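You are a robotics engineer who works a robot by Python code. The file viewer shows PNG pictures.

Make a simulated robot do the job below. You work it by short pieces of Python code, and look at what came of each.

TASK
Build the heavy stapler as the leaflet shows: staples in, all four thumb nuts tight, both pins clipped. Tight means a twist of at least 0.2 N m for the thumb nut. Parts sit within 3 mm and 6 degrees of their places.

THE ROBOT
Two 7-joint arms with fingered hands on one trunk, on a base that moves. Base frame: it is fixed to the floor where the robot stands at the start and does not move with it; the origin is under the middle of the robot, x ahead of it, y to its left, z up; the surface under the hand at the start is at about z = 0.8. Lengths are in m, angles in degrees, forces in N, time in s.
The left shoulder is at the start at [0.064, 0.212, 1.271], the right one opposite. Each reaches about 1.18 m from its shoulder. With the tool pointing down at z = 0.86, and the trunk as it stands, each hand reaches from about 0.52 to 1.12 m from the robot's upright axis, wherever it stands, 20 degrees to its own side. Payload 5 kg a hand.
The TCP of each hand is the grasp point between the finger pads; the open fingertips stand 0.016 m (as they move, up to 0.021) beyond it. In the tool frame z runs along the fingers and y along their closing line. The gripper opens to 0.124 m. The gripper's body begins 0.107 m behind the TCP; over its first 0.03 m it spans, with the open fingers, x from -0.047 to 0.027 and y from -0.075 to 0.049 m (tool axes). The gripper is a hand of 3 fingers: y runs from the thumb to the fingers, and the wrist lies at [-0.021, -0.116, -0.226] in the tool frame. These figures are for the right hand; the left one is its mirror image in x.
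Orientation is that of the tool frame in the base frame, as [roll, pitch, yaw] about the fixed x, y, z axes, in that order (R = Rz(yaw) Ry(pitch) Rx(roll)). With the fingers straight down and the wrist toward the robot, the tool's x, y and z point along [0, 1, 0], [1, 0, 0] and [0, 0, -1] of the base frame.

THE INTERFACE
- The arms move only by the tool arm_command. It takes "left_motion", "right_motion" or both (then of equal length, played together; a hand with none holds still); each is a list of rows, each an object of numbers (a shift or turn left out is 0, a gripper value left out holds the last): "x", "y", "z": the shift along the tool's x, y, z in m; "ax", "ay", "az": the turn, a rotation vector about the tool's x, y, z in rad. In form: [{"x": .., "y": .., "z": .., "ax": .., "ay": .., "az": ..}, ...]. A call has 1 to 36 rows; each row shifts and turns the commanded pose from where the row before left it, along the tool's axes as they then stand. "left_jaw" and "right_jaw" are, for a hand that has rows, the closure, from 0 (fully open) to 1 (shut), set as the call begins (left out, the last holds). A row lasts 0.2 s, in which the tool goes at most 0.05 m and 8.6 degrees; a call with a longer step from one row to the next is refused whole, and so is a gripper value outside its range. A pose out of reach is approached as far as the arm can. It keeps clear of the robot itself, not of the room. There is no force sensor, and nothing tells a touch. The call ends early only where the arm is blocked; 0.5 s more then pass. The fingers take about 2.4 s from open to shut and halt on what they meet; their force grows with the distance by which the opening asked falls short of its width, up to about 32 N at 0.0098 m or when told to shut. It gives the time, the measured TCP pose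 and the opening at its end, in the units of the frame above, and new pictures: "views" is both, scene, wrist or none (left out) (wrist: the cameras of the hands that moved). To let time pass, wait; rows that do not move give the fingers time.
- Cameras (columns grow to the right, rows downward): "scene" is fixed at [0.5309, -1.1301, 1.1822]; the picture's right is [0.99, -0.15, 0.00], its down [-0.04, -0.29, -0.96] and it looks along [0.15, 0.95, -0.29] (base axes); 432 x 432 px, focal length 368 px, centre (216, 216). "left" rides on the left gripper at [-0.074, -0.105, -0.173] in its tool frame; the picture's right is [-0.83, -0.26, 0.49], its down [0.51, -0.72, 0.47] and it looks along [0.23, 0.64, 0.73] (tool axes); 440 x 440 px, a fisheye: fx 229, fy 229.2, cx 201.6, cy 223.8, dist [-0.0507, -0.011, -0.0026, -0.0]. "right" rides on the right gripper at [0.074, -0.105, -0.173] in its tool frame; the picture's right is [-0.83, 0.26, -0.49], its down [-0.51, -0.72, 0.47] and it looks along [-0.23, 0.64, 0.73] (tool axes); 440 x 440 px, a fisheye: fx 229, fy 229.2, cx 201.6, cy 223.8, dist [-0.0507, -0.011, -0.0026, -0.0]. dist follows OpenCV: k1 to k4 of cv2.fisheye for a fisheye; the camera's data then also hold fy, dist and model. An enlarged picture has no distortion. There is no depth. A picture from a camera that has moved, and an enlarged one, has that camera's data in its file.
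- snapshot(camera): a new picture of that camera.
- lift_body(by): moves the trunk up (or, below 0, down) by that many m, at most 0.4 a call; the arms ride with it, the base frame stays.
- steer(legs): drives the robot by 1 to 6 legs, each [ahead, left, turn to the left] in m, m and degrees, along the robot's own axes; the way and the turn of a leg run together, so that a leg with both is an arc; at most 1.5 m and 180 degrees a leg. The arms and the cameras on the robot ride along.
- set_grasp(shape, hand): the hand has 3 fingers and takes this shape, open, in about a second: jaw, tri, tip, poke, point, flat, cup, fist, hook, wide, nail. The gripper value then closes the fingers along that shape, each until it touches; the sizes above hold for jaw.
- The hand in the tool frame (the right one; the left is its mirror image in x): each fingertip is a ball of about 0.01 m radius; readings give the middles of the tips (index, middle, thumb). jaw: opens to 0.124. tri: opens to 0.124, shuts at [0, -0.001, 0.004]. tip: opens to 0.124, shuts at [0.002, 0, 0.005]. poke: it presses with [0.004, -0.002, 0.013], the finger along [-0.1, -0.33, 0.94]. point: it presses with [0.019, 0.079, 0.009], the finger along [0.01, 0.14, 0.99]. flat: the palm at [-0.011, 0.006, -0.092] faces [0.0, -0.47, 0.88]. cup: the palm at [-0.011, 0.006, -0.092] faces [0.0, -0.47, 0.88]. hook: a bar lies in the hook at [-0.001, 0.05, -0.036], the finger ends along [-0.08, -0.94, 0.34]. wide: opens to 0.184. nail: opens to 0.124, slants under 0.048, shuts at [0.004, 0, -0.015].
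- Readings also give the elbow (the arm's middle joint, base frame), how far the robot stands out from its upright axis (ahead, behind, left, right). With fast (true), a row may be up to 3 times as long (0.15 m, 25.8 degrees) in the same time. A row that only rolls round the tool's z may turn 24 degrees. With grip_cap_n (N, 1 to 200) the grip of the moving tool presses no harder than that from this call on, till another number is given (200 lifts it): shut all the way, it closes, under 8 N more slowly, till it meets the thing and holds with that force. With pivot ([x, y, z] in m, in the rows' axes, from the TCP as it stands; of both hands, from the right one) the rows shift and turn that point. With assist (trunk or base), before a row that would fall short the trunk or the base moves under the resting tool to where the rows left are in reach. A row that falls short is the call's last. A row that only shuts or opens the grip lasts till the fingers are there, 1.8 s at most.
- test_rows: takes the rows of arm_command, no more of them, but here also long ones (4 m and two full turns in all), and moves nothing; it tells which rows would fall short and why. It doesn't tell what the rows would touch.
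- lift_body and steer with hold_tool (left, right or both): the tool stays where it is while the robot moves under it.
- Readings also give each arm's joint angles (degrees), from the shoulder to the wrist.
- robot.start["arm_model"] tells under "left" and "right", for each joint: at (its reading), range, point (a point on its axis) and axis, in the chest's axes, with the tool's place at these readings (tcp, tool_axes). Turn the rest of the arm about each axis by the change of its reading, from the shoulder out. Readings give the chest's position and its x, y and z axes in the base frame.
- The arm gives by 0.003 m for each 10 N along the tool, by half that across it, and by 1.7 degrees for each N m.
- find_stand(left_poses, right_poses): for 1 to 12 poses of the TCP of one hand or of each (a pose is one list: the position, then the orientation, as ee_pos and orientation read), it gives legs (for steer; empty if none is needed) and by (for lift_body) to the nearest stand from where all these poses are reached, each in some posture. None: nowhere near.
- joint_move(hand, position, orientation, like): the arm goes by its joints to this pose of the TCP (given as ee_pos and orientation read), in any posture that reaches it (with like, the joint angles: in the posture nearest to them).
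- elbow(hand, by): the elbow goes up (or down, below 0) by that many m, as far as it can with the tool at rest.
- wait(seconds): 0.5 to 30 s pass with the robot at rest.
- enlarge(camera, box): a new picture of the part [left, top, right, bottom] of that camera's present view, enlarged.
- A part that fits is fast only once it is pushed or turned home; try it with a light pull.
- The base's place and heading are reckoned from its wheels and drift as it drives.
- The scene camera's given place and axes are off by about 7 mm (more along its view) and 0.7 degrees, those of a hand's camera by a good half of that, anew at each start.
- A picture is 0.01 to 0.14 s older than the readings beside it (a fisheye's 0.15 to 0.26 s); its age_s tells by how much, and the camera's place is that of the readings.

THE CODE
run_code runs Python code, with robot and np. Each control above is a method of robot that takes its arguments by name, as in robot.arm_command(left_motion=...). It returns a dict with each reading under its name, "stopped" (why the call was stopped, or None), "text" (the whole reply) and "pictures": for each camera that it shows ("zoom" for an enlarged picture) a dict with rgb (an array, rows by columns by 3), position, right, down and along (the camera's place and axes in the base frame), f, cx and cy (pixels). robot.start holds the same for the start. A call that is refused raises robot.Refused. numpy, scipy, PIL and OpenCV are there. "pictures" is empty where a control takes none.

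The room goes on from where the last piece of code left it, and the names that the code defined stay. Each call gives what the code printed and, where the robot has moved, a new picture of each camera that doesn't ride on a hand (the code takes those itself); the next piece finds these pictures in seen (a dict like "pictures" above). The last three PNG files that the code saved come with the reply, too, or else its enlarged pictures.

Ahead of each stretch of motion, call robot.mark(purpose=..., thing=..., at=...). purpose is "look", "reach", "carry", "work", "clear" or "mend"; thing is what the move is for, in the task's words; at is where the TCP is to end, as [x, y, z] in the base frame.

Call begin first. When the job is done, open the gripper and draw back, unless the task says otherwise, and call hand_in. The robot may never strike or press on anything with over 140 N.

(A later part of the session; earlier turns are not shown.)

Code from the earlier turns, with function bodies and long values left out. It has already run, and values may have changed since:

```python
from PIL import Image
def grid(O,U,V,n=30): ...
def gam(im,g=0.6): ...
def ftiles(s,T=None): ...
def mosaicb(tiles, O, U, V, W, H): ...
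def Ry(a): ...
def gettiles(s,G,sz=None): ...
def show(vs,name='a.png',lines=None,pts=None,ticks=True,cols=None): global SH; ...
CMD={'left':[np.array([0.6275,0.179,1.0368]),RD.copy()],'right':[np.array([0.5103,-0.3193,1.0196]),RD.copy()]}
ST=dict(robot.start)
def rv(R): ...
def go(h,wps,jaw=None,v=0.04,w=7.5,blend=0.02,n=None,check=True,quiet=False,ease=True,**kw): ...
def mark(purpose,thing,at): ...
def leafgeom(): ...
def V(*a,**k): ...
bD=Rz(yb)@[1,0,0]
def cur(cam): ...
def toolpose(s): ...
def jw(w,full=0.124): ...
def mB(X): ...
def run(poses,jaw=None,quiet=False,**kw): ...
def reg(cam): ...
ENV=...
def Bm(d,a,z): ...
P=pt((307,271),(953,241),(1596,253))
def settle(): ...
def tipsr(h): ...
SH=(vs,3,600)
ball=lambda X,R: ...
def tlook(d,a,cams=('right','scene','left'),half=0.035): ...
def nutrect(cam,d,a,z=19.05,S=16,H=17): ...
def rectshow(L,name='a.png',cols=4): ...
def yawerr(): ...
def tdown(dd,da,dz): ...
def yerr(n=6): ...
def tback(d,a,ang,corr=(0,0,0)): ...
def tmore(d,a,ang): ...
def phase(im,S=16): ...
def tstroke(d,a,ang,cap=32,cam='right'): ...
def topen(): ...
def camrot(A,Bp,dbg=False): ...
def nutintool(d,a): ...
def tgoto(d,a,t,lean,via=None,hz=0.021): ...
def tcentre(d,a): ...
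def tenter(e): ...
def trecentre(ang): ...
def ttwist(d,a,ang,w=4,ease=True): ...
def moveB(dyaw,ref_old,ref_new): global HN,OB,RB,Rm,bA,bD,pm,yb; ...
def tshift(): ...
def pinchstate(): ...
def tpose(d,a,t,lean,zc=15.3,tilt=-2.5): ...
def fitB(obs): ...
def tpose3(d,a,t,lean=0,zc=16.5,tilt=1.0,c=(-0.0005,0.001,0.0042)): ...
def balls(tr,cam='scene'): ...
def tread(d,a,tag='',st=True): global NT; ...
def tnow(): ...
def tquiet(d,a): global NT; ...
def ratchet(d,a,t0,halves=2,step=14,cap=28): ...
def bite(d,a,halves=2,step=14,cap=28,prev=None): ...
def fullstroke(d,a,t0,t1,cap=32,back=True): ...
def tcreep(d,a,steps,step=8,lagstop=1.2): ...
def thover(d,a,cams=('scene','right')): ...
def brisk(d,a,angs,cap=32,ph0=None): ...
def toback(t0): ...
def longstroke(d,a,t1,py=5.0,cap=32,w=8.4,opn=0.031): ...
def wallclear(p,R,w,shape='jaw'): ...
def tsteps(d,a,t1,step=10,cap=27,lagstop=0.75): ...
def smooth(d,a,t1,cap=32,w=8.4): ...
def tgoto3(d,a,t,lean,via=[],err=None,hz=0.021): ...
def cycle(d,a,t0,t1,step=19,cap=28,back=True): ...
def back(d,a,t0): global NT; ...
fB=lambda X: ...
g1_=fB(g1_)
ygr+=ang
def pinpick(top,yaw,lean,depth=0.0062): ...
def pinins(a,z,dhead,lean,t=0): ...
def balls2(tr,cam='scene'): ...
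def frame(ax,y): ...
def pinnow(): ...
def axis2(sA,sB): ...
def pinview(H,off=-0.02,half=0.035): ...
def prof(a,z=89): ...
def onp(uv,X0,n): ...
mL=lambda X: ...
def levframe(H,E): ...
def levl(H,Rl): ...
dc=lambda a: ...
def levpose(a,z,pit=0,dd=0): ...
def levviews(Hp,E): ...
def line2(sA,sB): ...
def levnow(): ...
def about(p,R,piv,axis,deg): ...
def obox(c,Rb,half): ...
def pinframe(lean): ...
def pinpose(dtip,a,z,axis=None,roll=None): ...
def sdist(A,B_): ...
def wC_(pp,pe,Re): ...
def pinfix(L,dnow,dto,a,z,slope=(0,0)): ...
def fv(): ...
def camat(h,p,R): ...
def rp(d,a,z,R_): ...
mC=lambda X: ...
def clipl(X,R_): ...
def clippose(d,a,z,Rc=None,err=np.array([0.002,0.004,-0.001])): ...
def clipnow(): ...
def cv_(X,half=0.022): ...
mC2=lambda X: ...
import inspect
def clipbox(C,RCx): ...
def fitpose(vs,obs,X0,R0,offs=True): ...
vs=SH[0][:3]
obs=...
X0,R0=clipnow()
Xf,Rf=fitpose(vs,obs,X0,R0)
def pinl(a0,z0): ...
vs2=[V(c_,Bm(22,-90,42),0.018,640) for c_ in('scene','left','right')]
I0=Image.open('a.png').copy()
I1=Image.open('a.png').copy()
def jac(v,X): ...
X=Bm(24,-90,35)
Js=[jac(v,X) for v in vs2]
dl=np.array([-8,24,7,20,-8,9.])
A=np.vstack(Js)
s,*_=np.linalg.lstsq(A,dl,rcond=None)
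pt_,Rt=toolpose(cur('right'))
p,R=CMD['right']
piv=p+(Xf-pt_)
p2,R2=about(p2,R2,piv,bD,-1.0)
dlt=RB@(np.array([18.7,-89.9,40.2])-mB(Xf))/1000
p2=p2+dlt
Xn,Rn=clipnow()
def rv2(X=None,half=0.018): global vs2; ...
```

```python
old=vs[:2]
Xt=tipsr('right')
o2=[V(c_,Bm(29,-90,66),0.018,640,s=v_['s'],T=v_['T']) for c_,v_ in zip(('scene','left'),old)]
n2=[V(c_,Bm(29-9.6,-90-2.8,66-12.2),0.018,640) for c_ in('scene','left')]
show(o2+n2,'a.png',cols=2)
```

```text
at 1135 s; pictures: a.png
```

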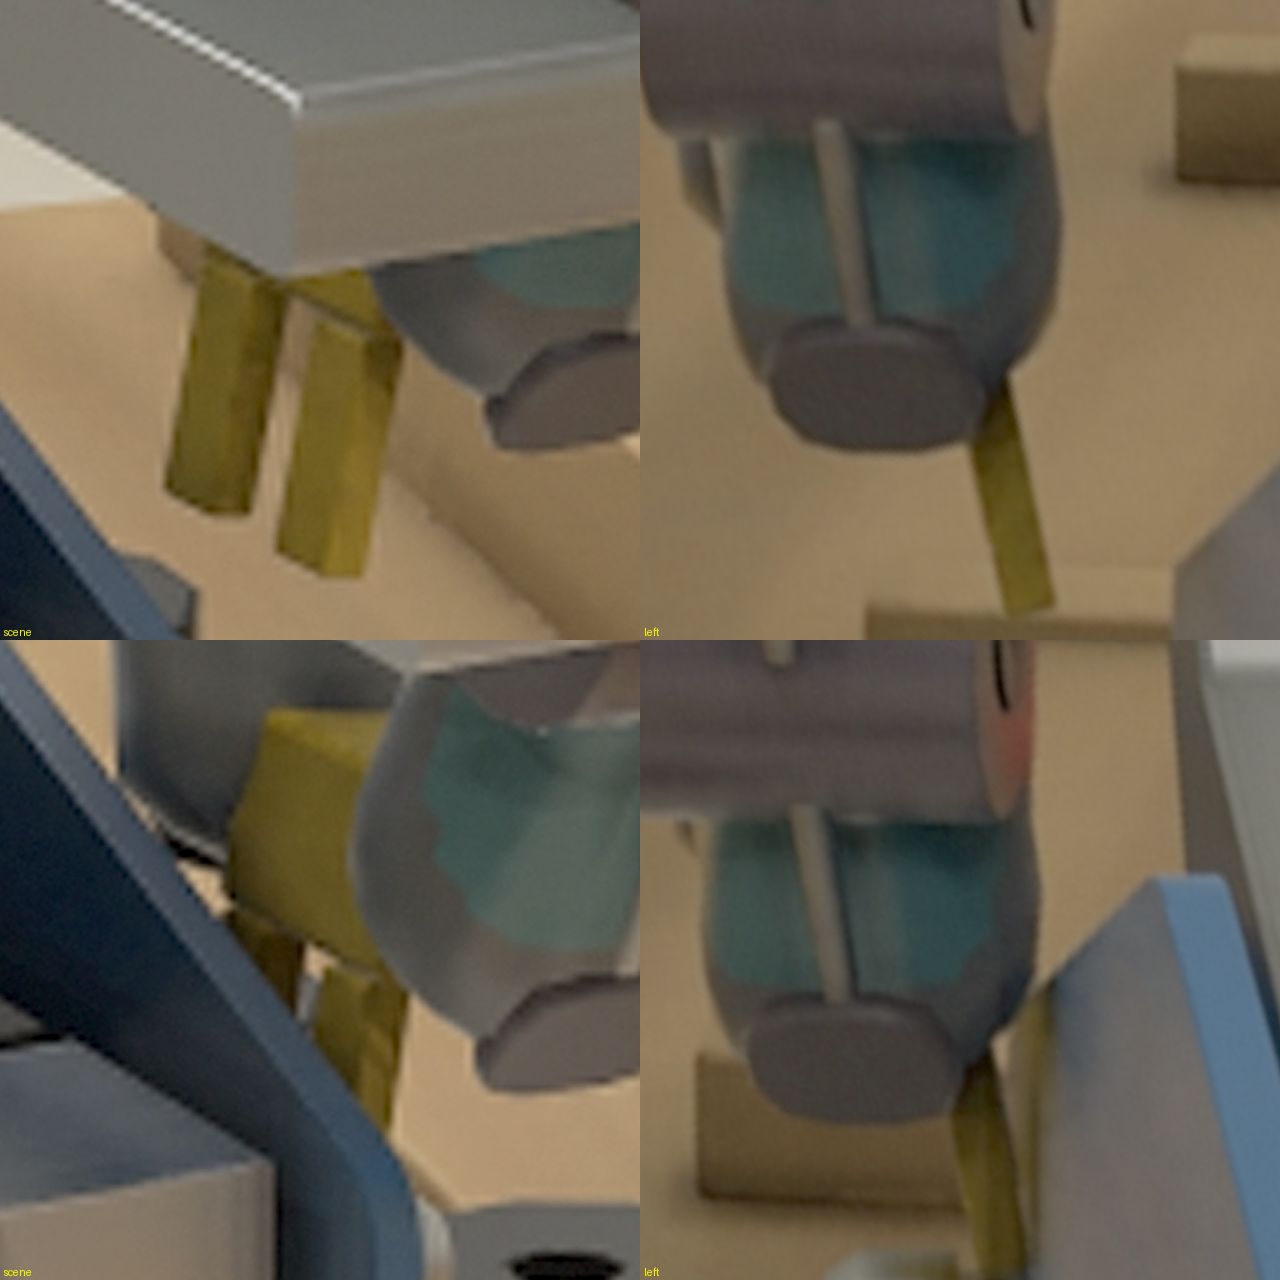

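```python
p,R=CMD['right']
p2=p+RB@np.array([0.7,-0.4,-7.5])/1000
mark('work','rear clip',p2)
go('right',[(p+RB@np.array([0.3,-0.4,-2.5])/1000,R,0.0012),(p2,R,0.0012)],blend=0.001)
settle();reg('right')
Xn,Rn=clipnow();print(mB(Xn),np.degrees(rv(RB.T@Rn)).round(1),ST['right_gripper_width'])
rv2()
```

```text
right t=1137.2 cmd [ 0.6663 -0.2137  0.879 ] meas-cmd mm [ 1.5  4.9 -1. ] deg [ 0.16  0.06 -0.2 ] w 0.0116 q [92.0, 48.5, -78.1, 85.5, 116.9, -79.0, -71.3]
right leaf pts 16 true-cmd mm [ 2.5  4.1 -1.3] deg [ 0.12  0.22 -0.12]
[ 19.2 -92.9  32. ] [ 0.3 11.2  1.6] 0.0116
at 1138 s; pictures: scene, a.png
```

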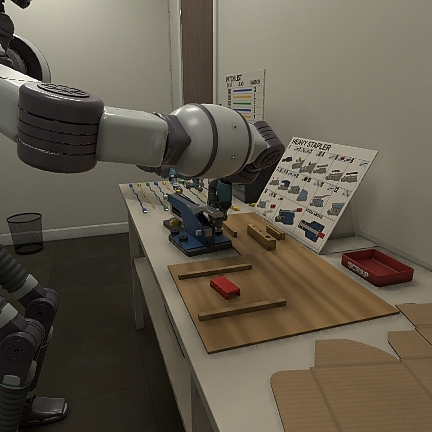

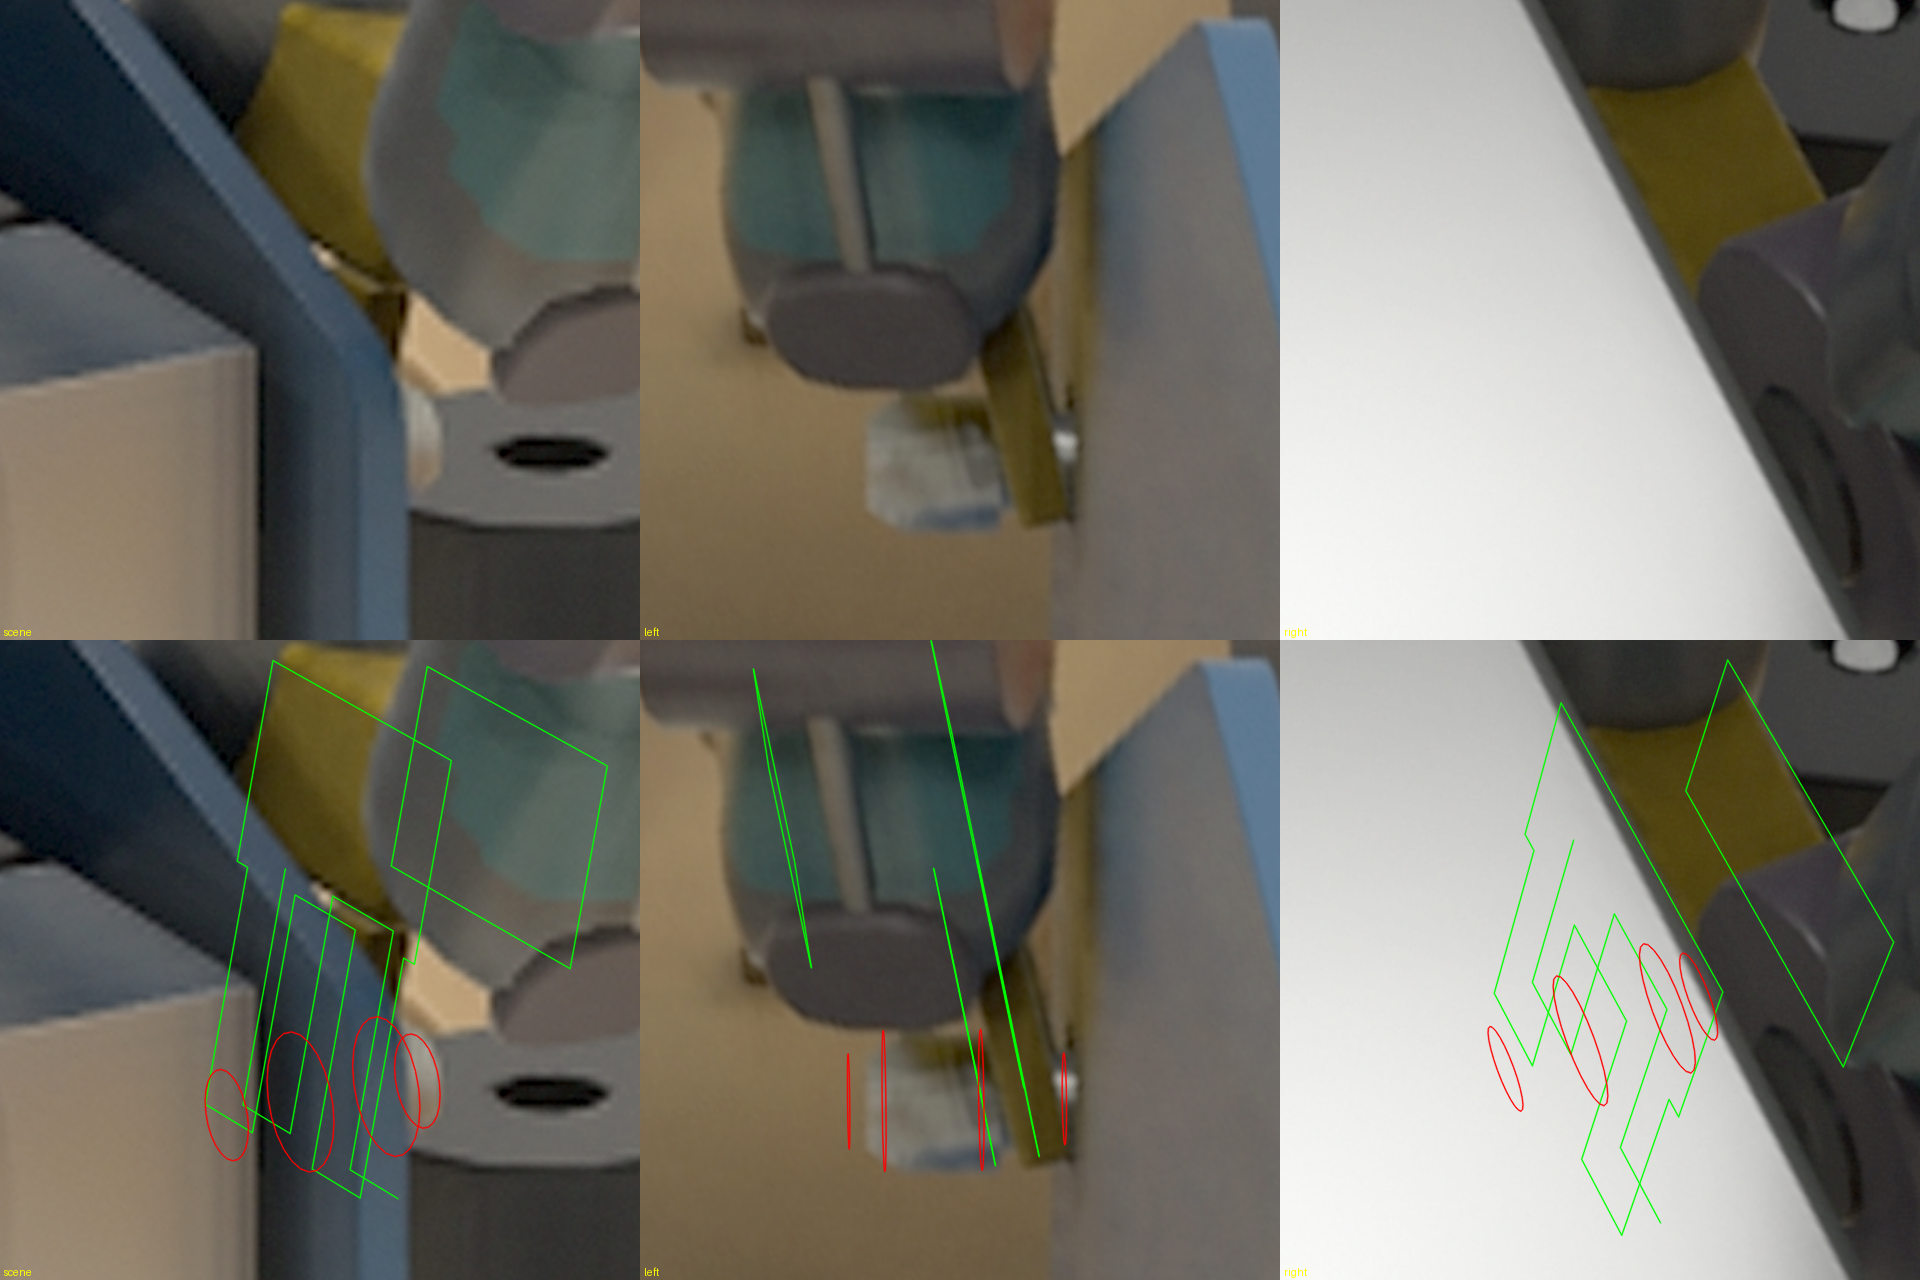

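```python
p,R=CMD['right']
p2=p+RB@np.array([-0.8,0,-6.0])/1000
mark('work','rear clip',p2)
go('right',[(p2,R,0.0012)])
settle();reg('right')
Xn,Rn=clipnow();print(mB(Xn),np.degrees(rv(RB.T@Rn)).round(1),ST['right_gripper_width'])
rv2(Bm(22,-90,39),0.022)
```

```text
right t=1139.4 cmd [ 0.6656 -0.2139  0.873 ] meas-cmd mm [1.8 5.8 1.4] deg [ 0.16  0.06 -0.2 ] w 0.0119 q [91.6, 48.5, -78.1, 85.5, 116.6, -78.8, -71.5]
right leaf pts 15 true-cmd mm [1.1 4.4 1.7] deg [ 0.2   0.14 -0.01]
[ 17.2 -92.2  28.9] [ 0.4 11.   1.7] 0.0119
at 1140 s; pictures: scene, a.png
```

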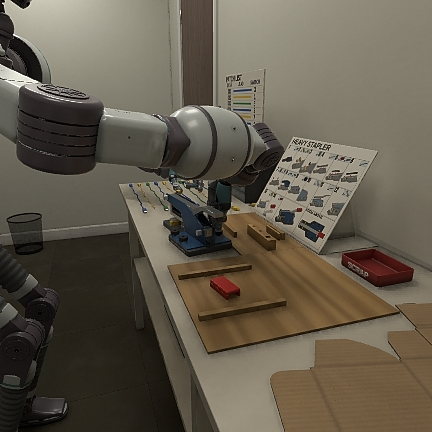

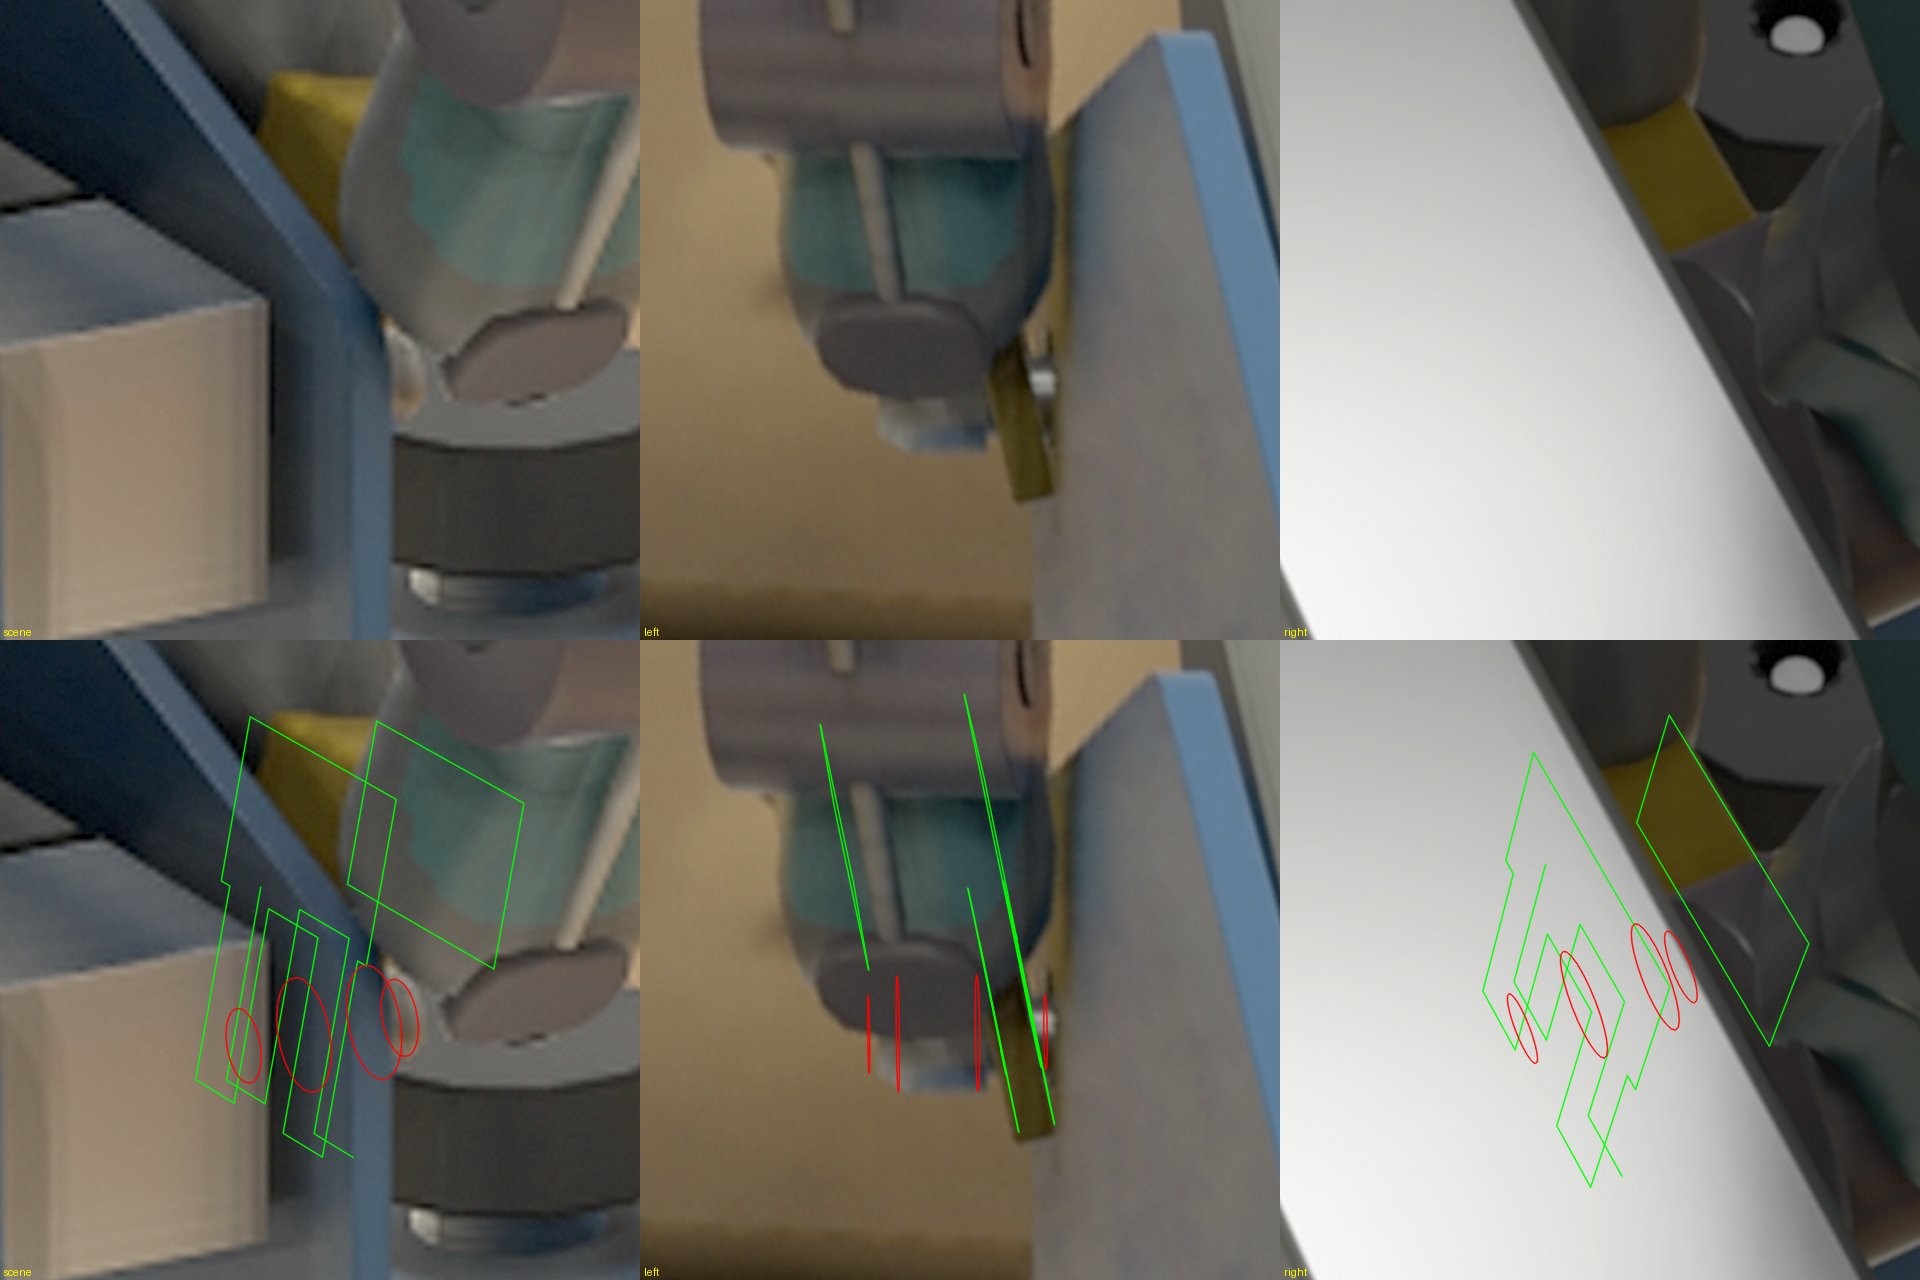

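```python
p,R=CMD['right']
p2=p+RB@np.array([-0.6,0,-4.5])/1000
mark('work','rear clip',p2)
go('right',[(p2,R,0.0012)])
settle();reg('right')
Xn,Rn=clipnow();print(mB(Xn),np.degrees(rv(RB.T@Rn)).round(1),ST['right_gripper_width'])
rv2(Bm(22,-90,39),0.022)
```

```text
right t=1141.4 cmd [ 0.665  -0.2142  0.8685] meas-cmd mm [-0.4  5.2  2.5] deg [ 0.16  0.06 -0.2 ] w 0.0119 q [91.3, 48.5, -78.1, 85.6, 116.4, -78.5, -71.6]
right leaf pts 13 true-cmd mm [0.3 5.5 3.2] deg [ 0.12  0.14 -0.1 ]
[ 16.3 -90.9  26. ] [ 0.3 11.1  1.6] 0.0119
at 1142 s; pictures: scene, a.png
```

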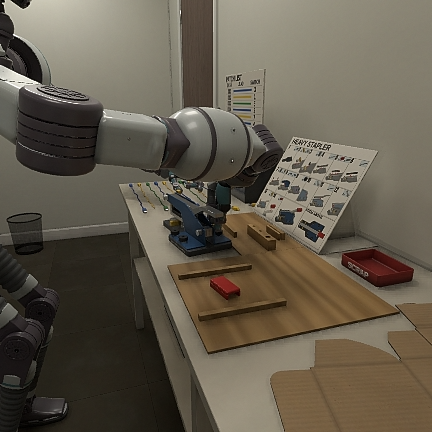

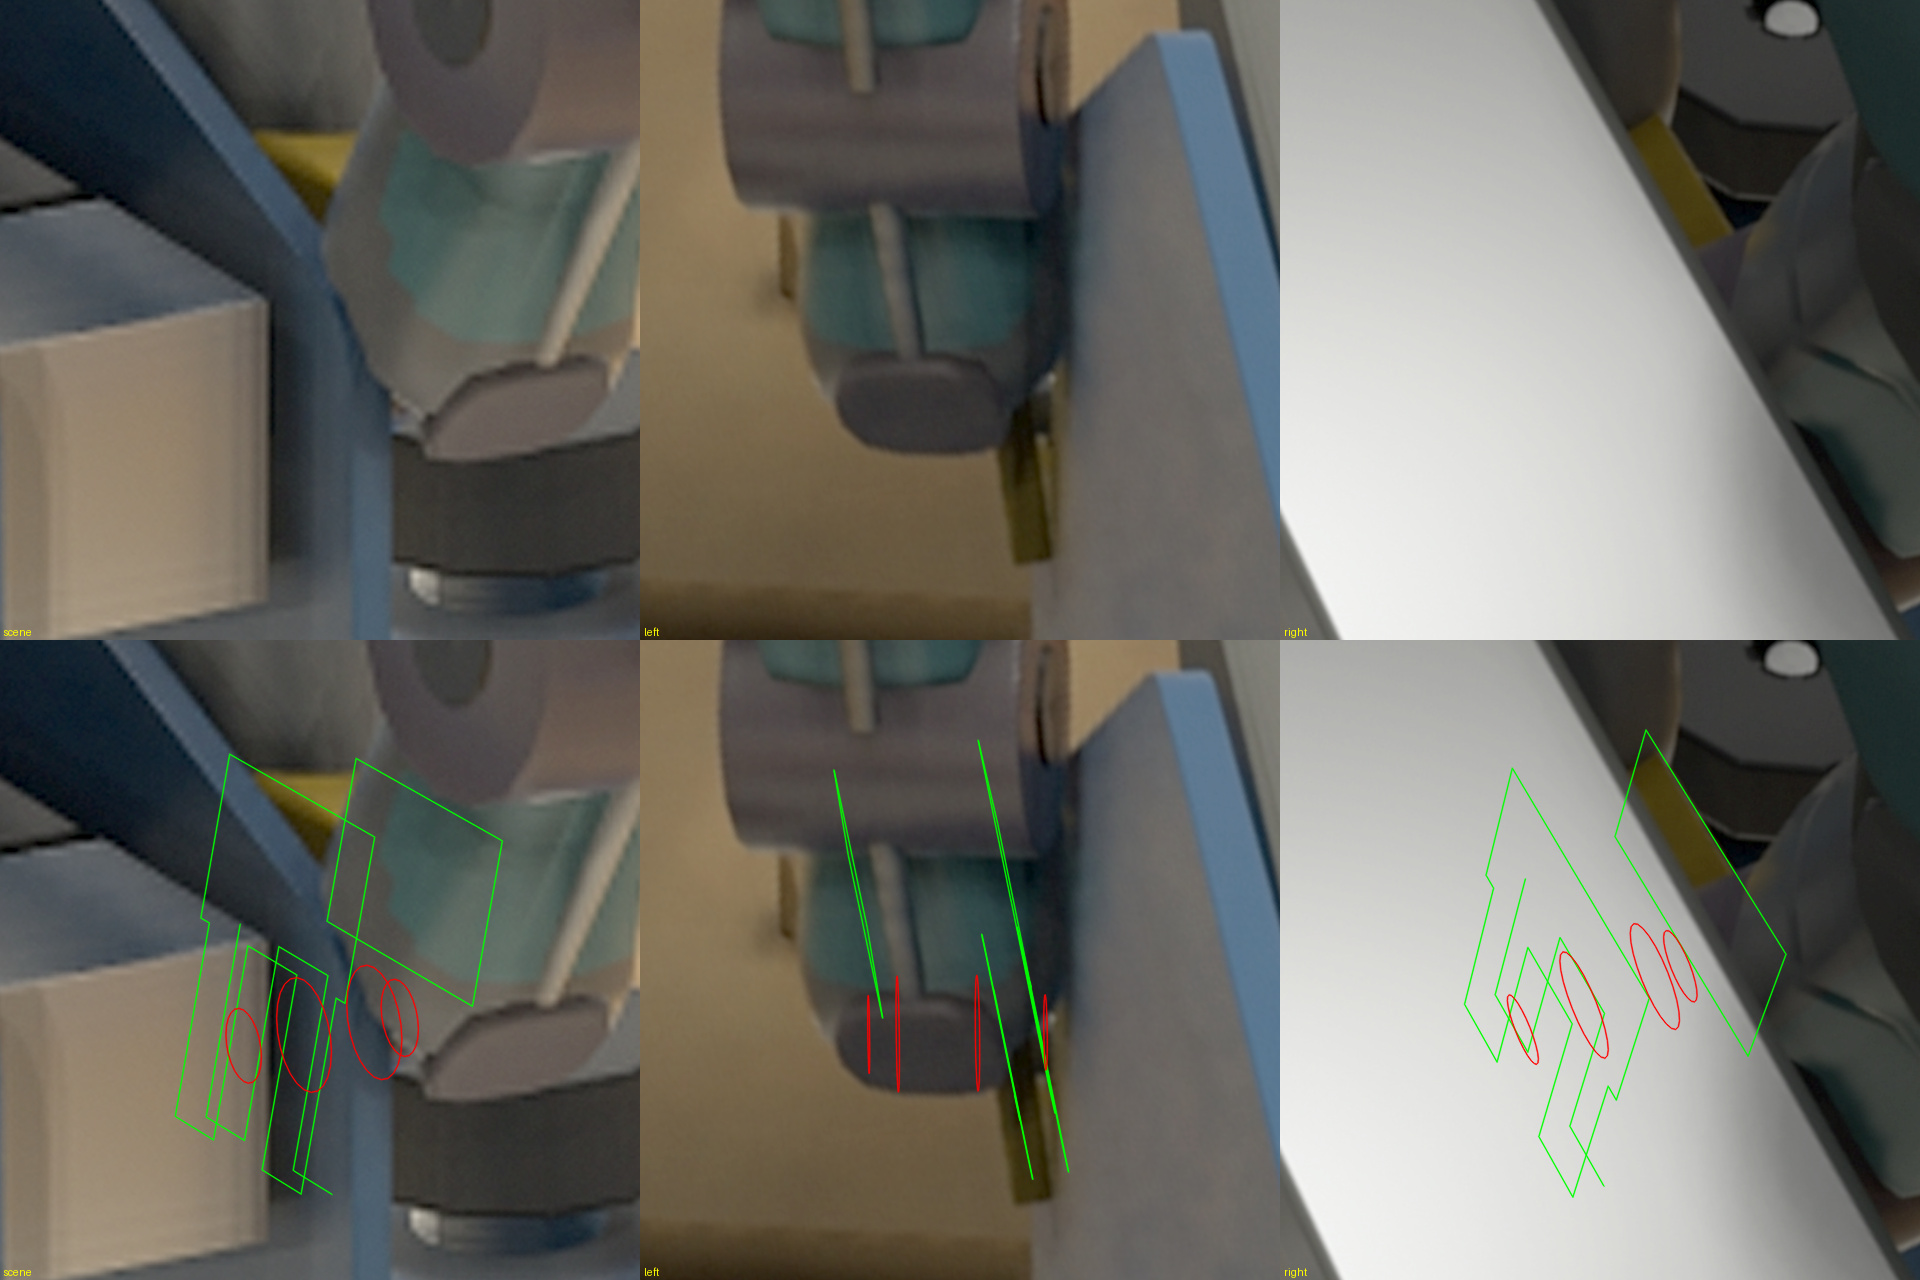

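```python
p,R=CMD['right']
p2=p+RB@np.array([14,0,34])/1000
mark('clear','rear clip',p2)
run({'right':[(p+RB@np.array([0.2,0,0.5])/1000,R)]*4},{'right':jw(0.030)},quiet=True)
print(ST['right_gripper_width'])
assert ST['right_gripper_width']>0.024
go('right',[(p+RB@np.array([5,0,14])/1000,R,0.003),(p2,R,0.008)],blend=0.004)
settle();reg('right')
vs=[V(c_,Bm(22,-90,39),0.022,640) for c_ in('scene','left','right')]
vs+=[V('left',Bm(19,147.5,82),0.025,640),V('scene',Bm(19,147.5,88),0.03,640),V('scene',Bm(-18,-89,35),0.03,640)]
show(vs,'a.png')
```

```text
0.031
right t=1146.7 cmd [ 0.6781 -0.2093  0.9025] meas-cmd mm [ 1.5  5.4 -1.4] deg [ 0.16  0.06 -0.2 ] w 0.0331 q [94.1, 47.8, -78.0, 84.7, 117.6, -80.5, -70.2]
right leaf pts 17 true-cmd mm [1.  4.3 0.1] deg [ 0.16  0.14 -0.01]
at 1147 s; pictures: scene, a.png
```

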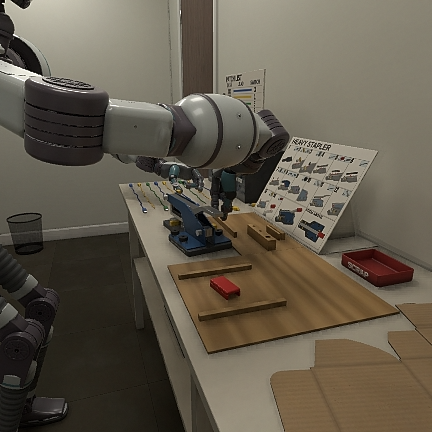

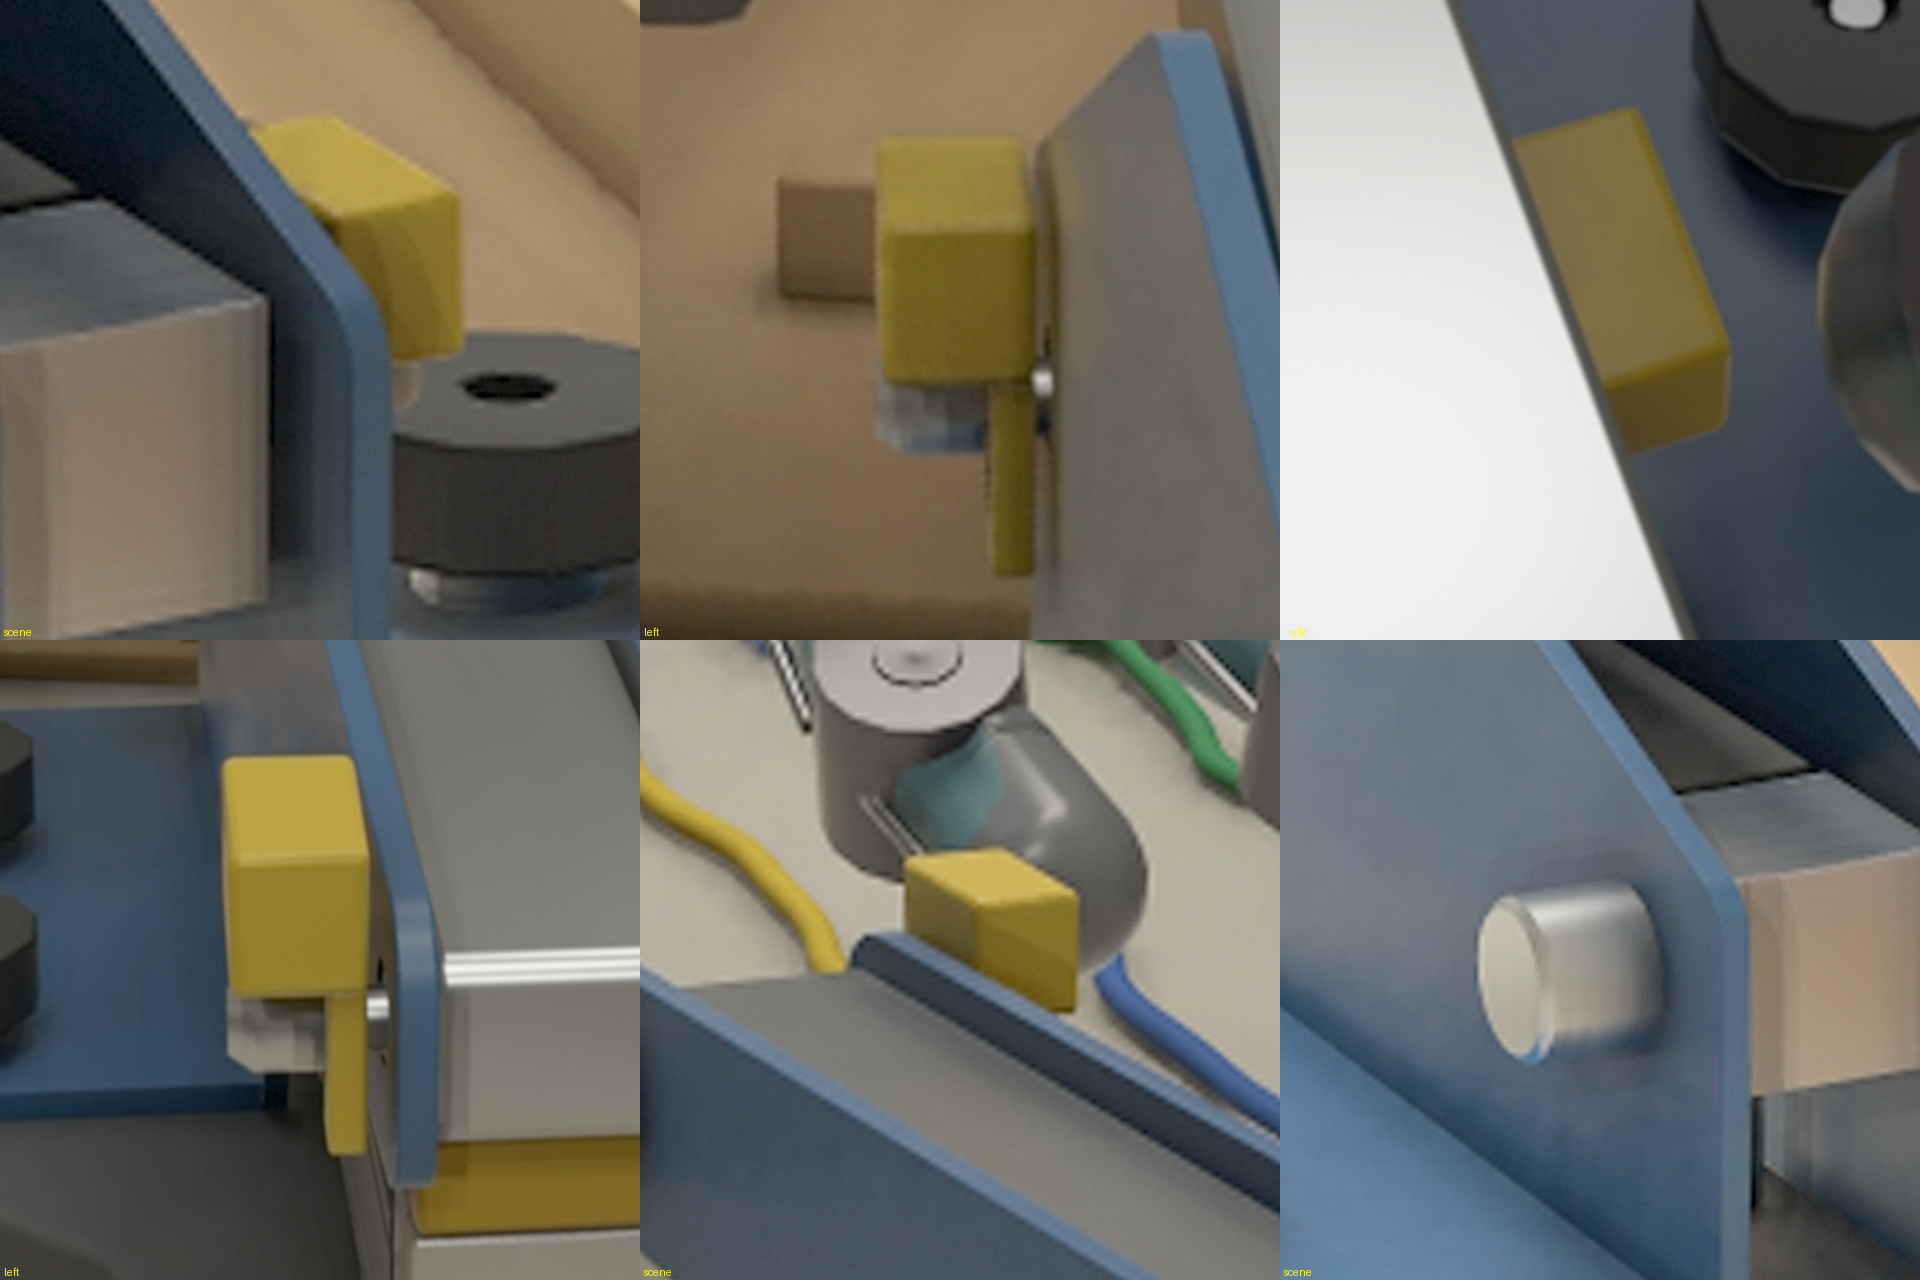

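```python
print(ENV['grip'],g1_,ygr)
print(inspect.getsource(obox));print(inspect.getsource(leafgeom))
Gc=np.array([0.65,-0.47,0.815])
vs=[V('scene',Gc,0.06,640),V('scene',Bm(0,-125,100),0.06,640),V('left',Bm(0,-125,100),0.06,640)]
for c_ in('right','left'):
    try: vs.append(V(c_,Gc,0.06,640))
    except Exception as e: print(c_,e)
vs.append(V('right',Bm(0,-125,100),0.06,640))
show(vs,'a.png')
```

```text
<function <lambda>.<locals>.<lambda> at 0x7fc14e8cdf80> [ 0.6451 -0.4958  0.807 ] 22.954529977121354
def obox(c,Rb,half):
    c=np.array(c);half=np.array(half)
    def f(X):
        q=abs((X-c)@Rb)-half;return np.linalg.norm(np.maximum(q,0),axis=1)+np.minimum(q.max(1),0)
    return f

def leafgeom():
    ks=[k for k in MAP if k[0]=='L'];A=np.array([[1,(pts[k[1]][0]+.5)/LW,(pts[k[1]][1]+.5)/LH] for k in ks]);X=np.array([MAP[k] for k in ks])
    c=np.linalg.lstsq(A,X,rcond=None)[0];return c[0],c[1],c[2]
at 1147 s; pictures: a.png
```

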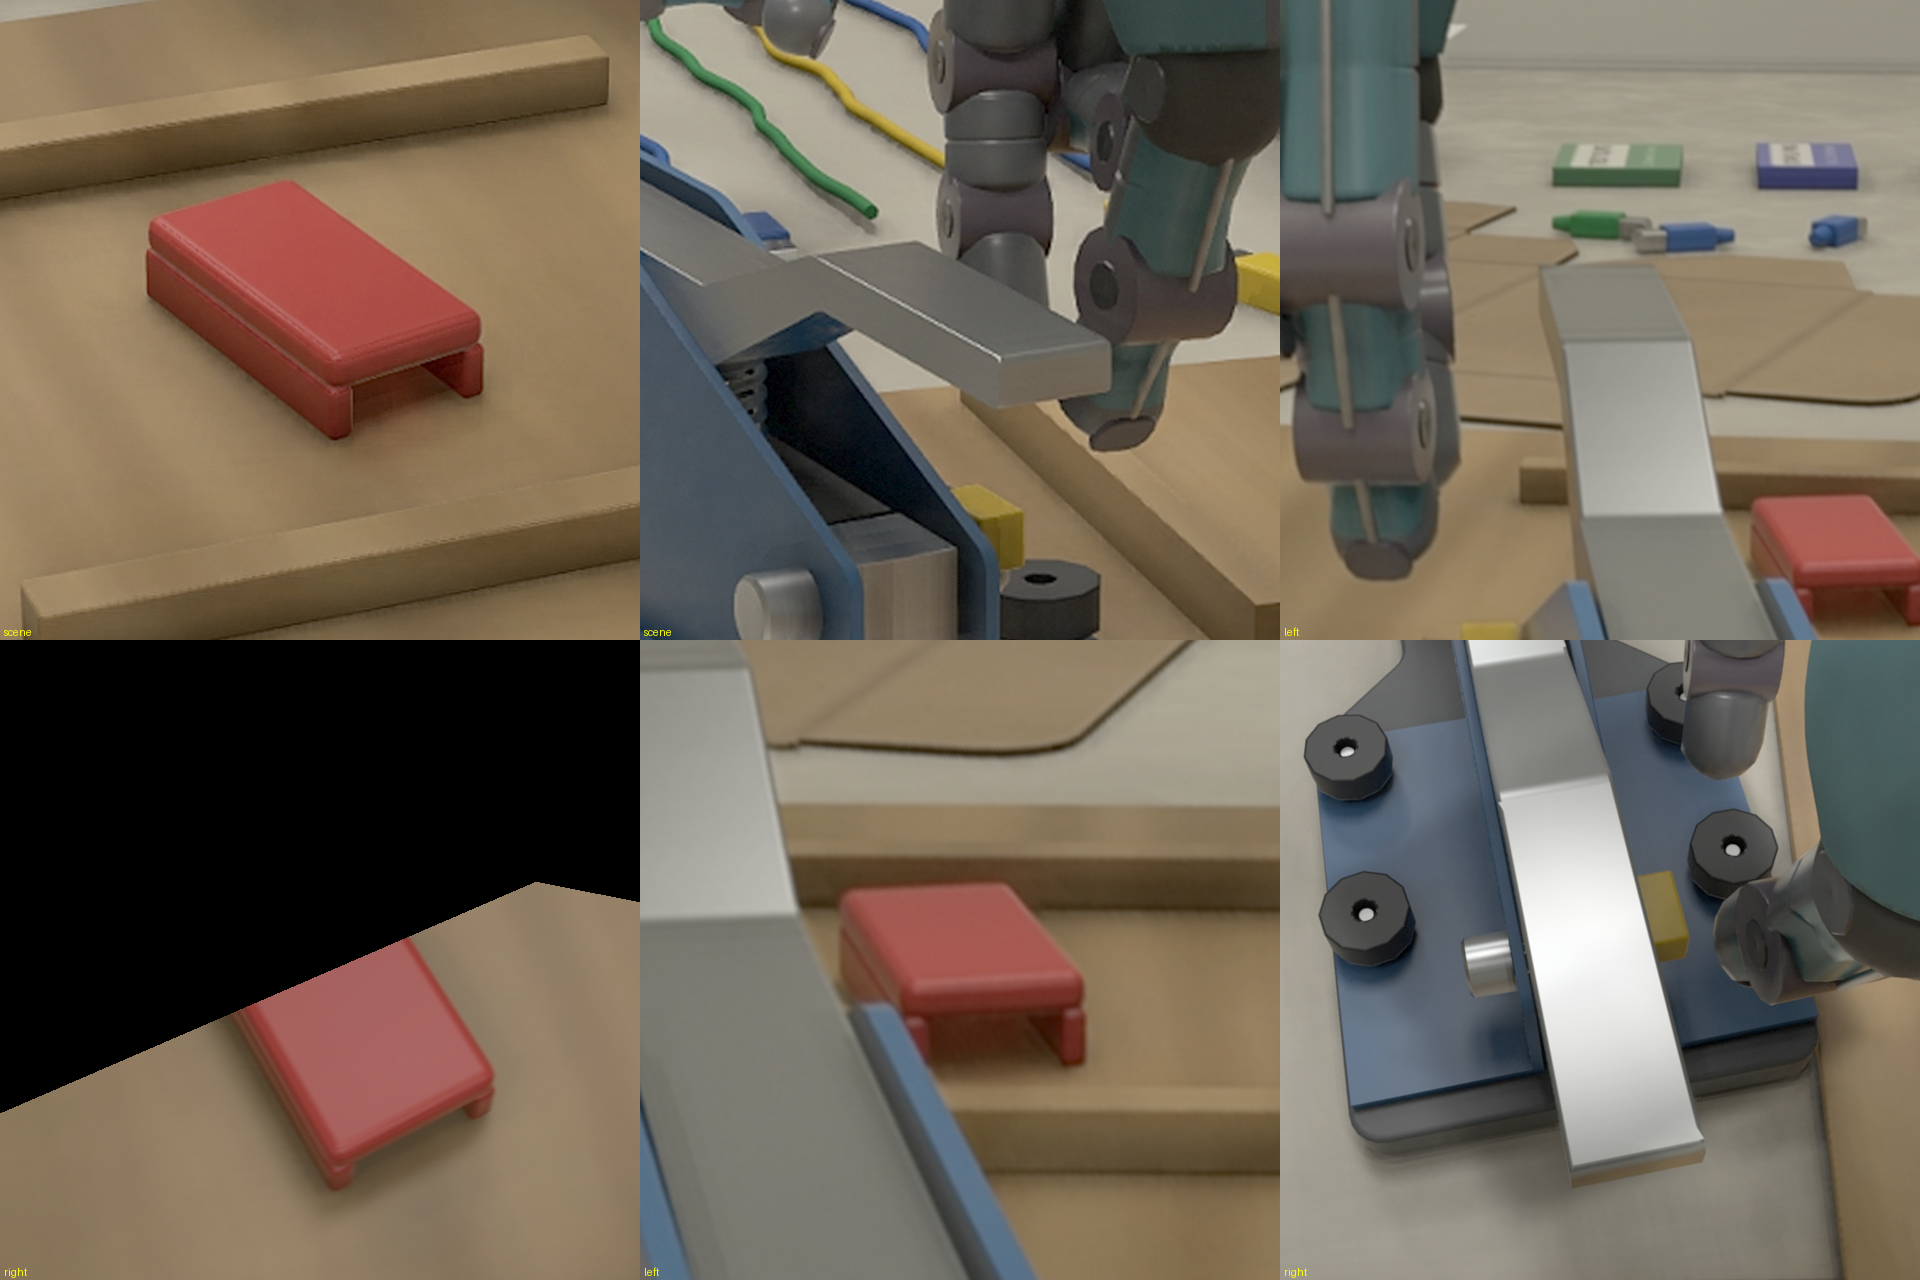

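```python
import os;print(os.getcwd(),[f for f in os.listdir('.') if f.endswith('png')]);print(Image.open('leaf2.png').size)
Image.open('leaf2.png').save('b.png')
```

```text
/workdir/runs/start0 ['leaf2.png', 'or.png', 'r.png', 'leaf.png', 'ol.png', 'a.png', 'os.png', 'c.png', 'l.png', 'z.png', 'b.png']
(1900, 1400)
at 1147 s; pictures: b.png
```

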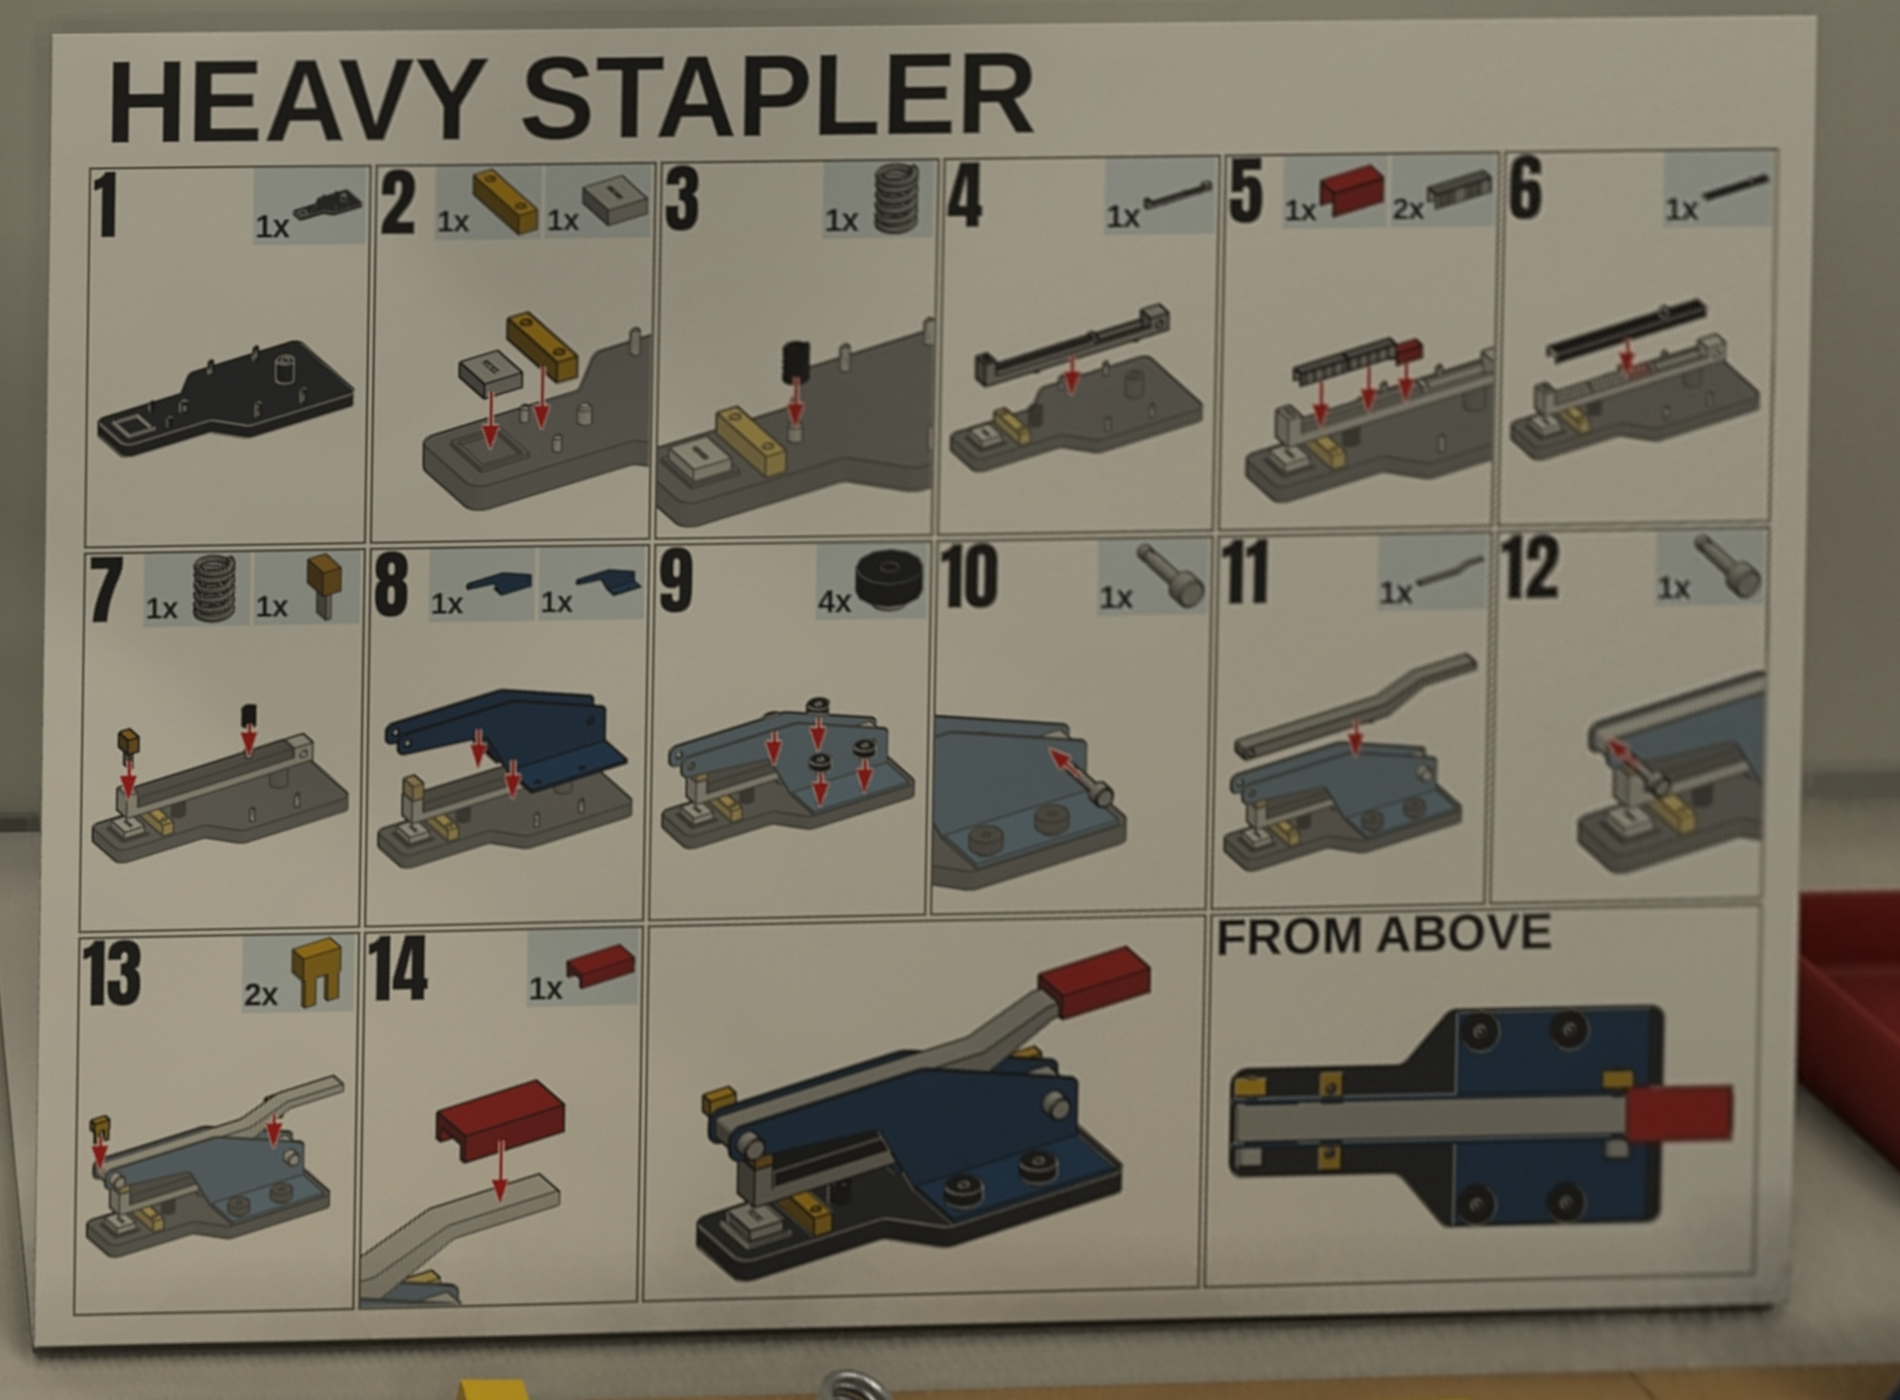

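```python
g=leafgeom();print([np.round(x,4) for x in g],np.linalg.norm(g[1]),np.linalg.norm(g[2]),g[1]@g[2])
def rect(cam,u0,u1,v0,v1,w):
    s=cur(cam);O=g[0]+u0*g[1]+v0*g[2];U_=(u1-u0)*g[1];V_=(v1-v0)*g[2]
    h=int(w*np.linalg.norm(V_)/np.linalg.norm(U_))
    T_=gettiles(s,grid(O,U_,V_,24))
    return gam(mosaicb(ftiles(s,T_),O,U_,V_,w,h),0.65)
ims=[rect(c_,0.15,1.0,0.66,1.0,1900) for c_ in('scene','left','right')]
Image.fromarray(np.vstack(ims)).save('a.png')
```

```text
[array([0.9984, 0.1539, 1.0746]), array([ 0.0791, -0.4471, -0.0066]), array([-0.1579, -0.0349, -0.2801])] 0.4540745967131708 0.3234460570079961 0.0049517660082811265
at 1147 s; pictures: a.png
```

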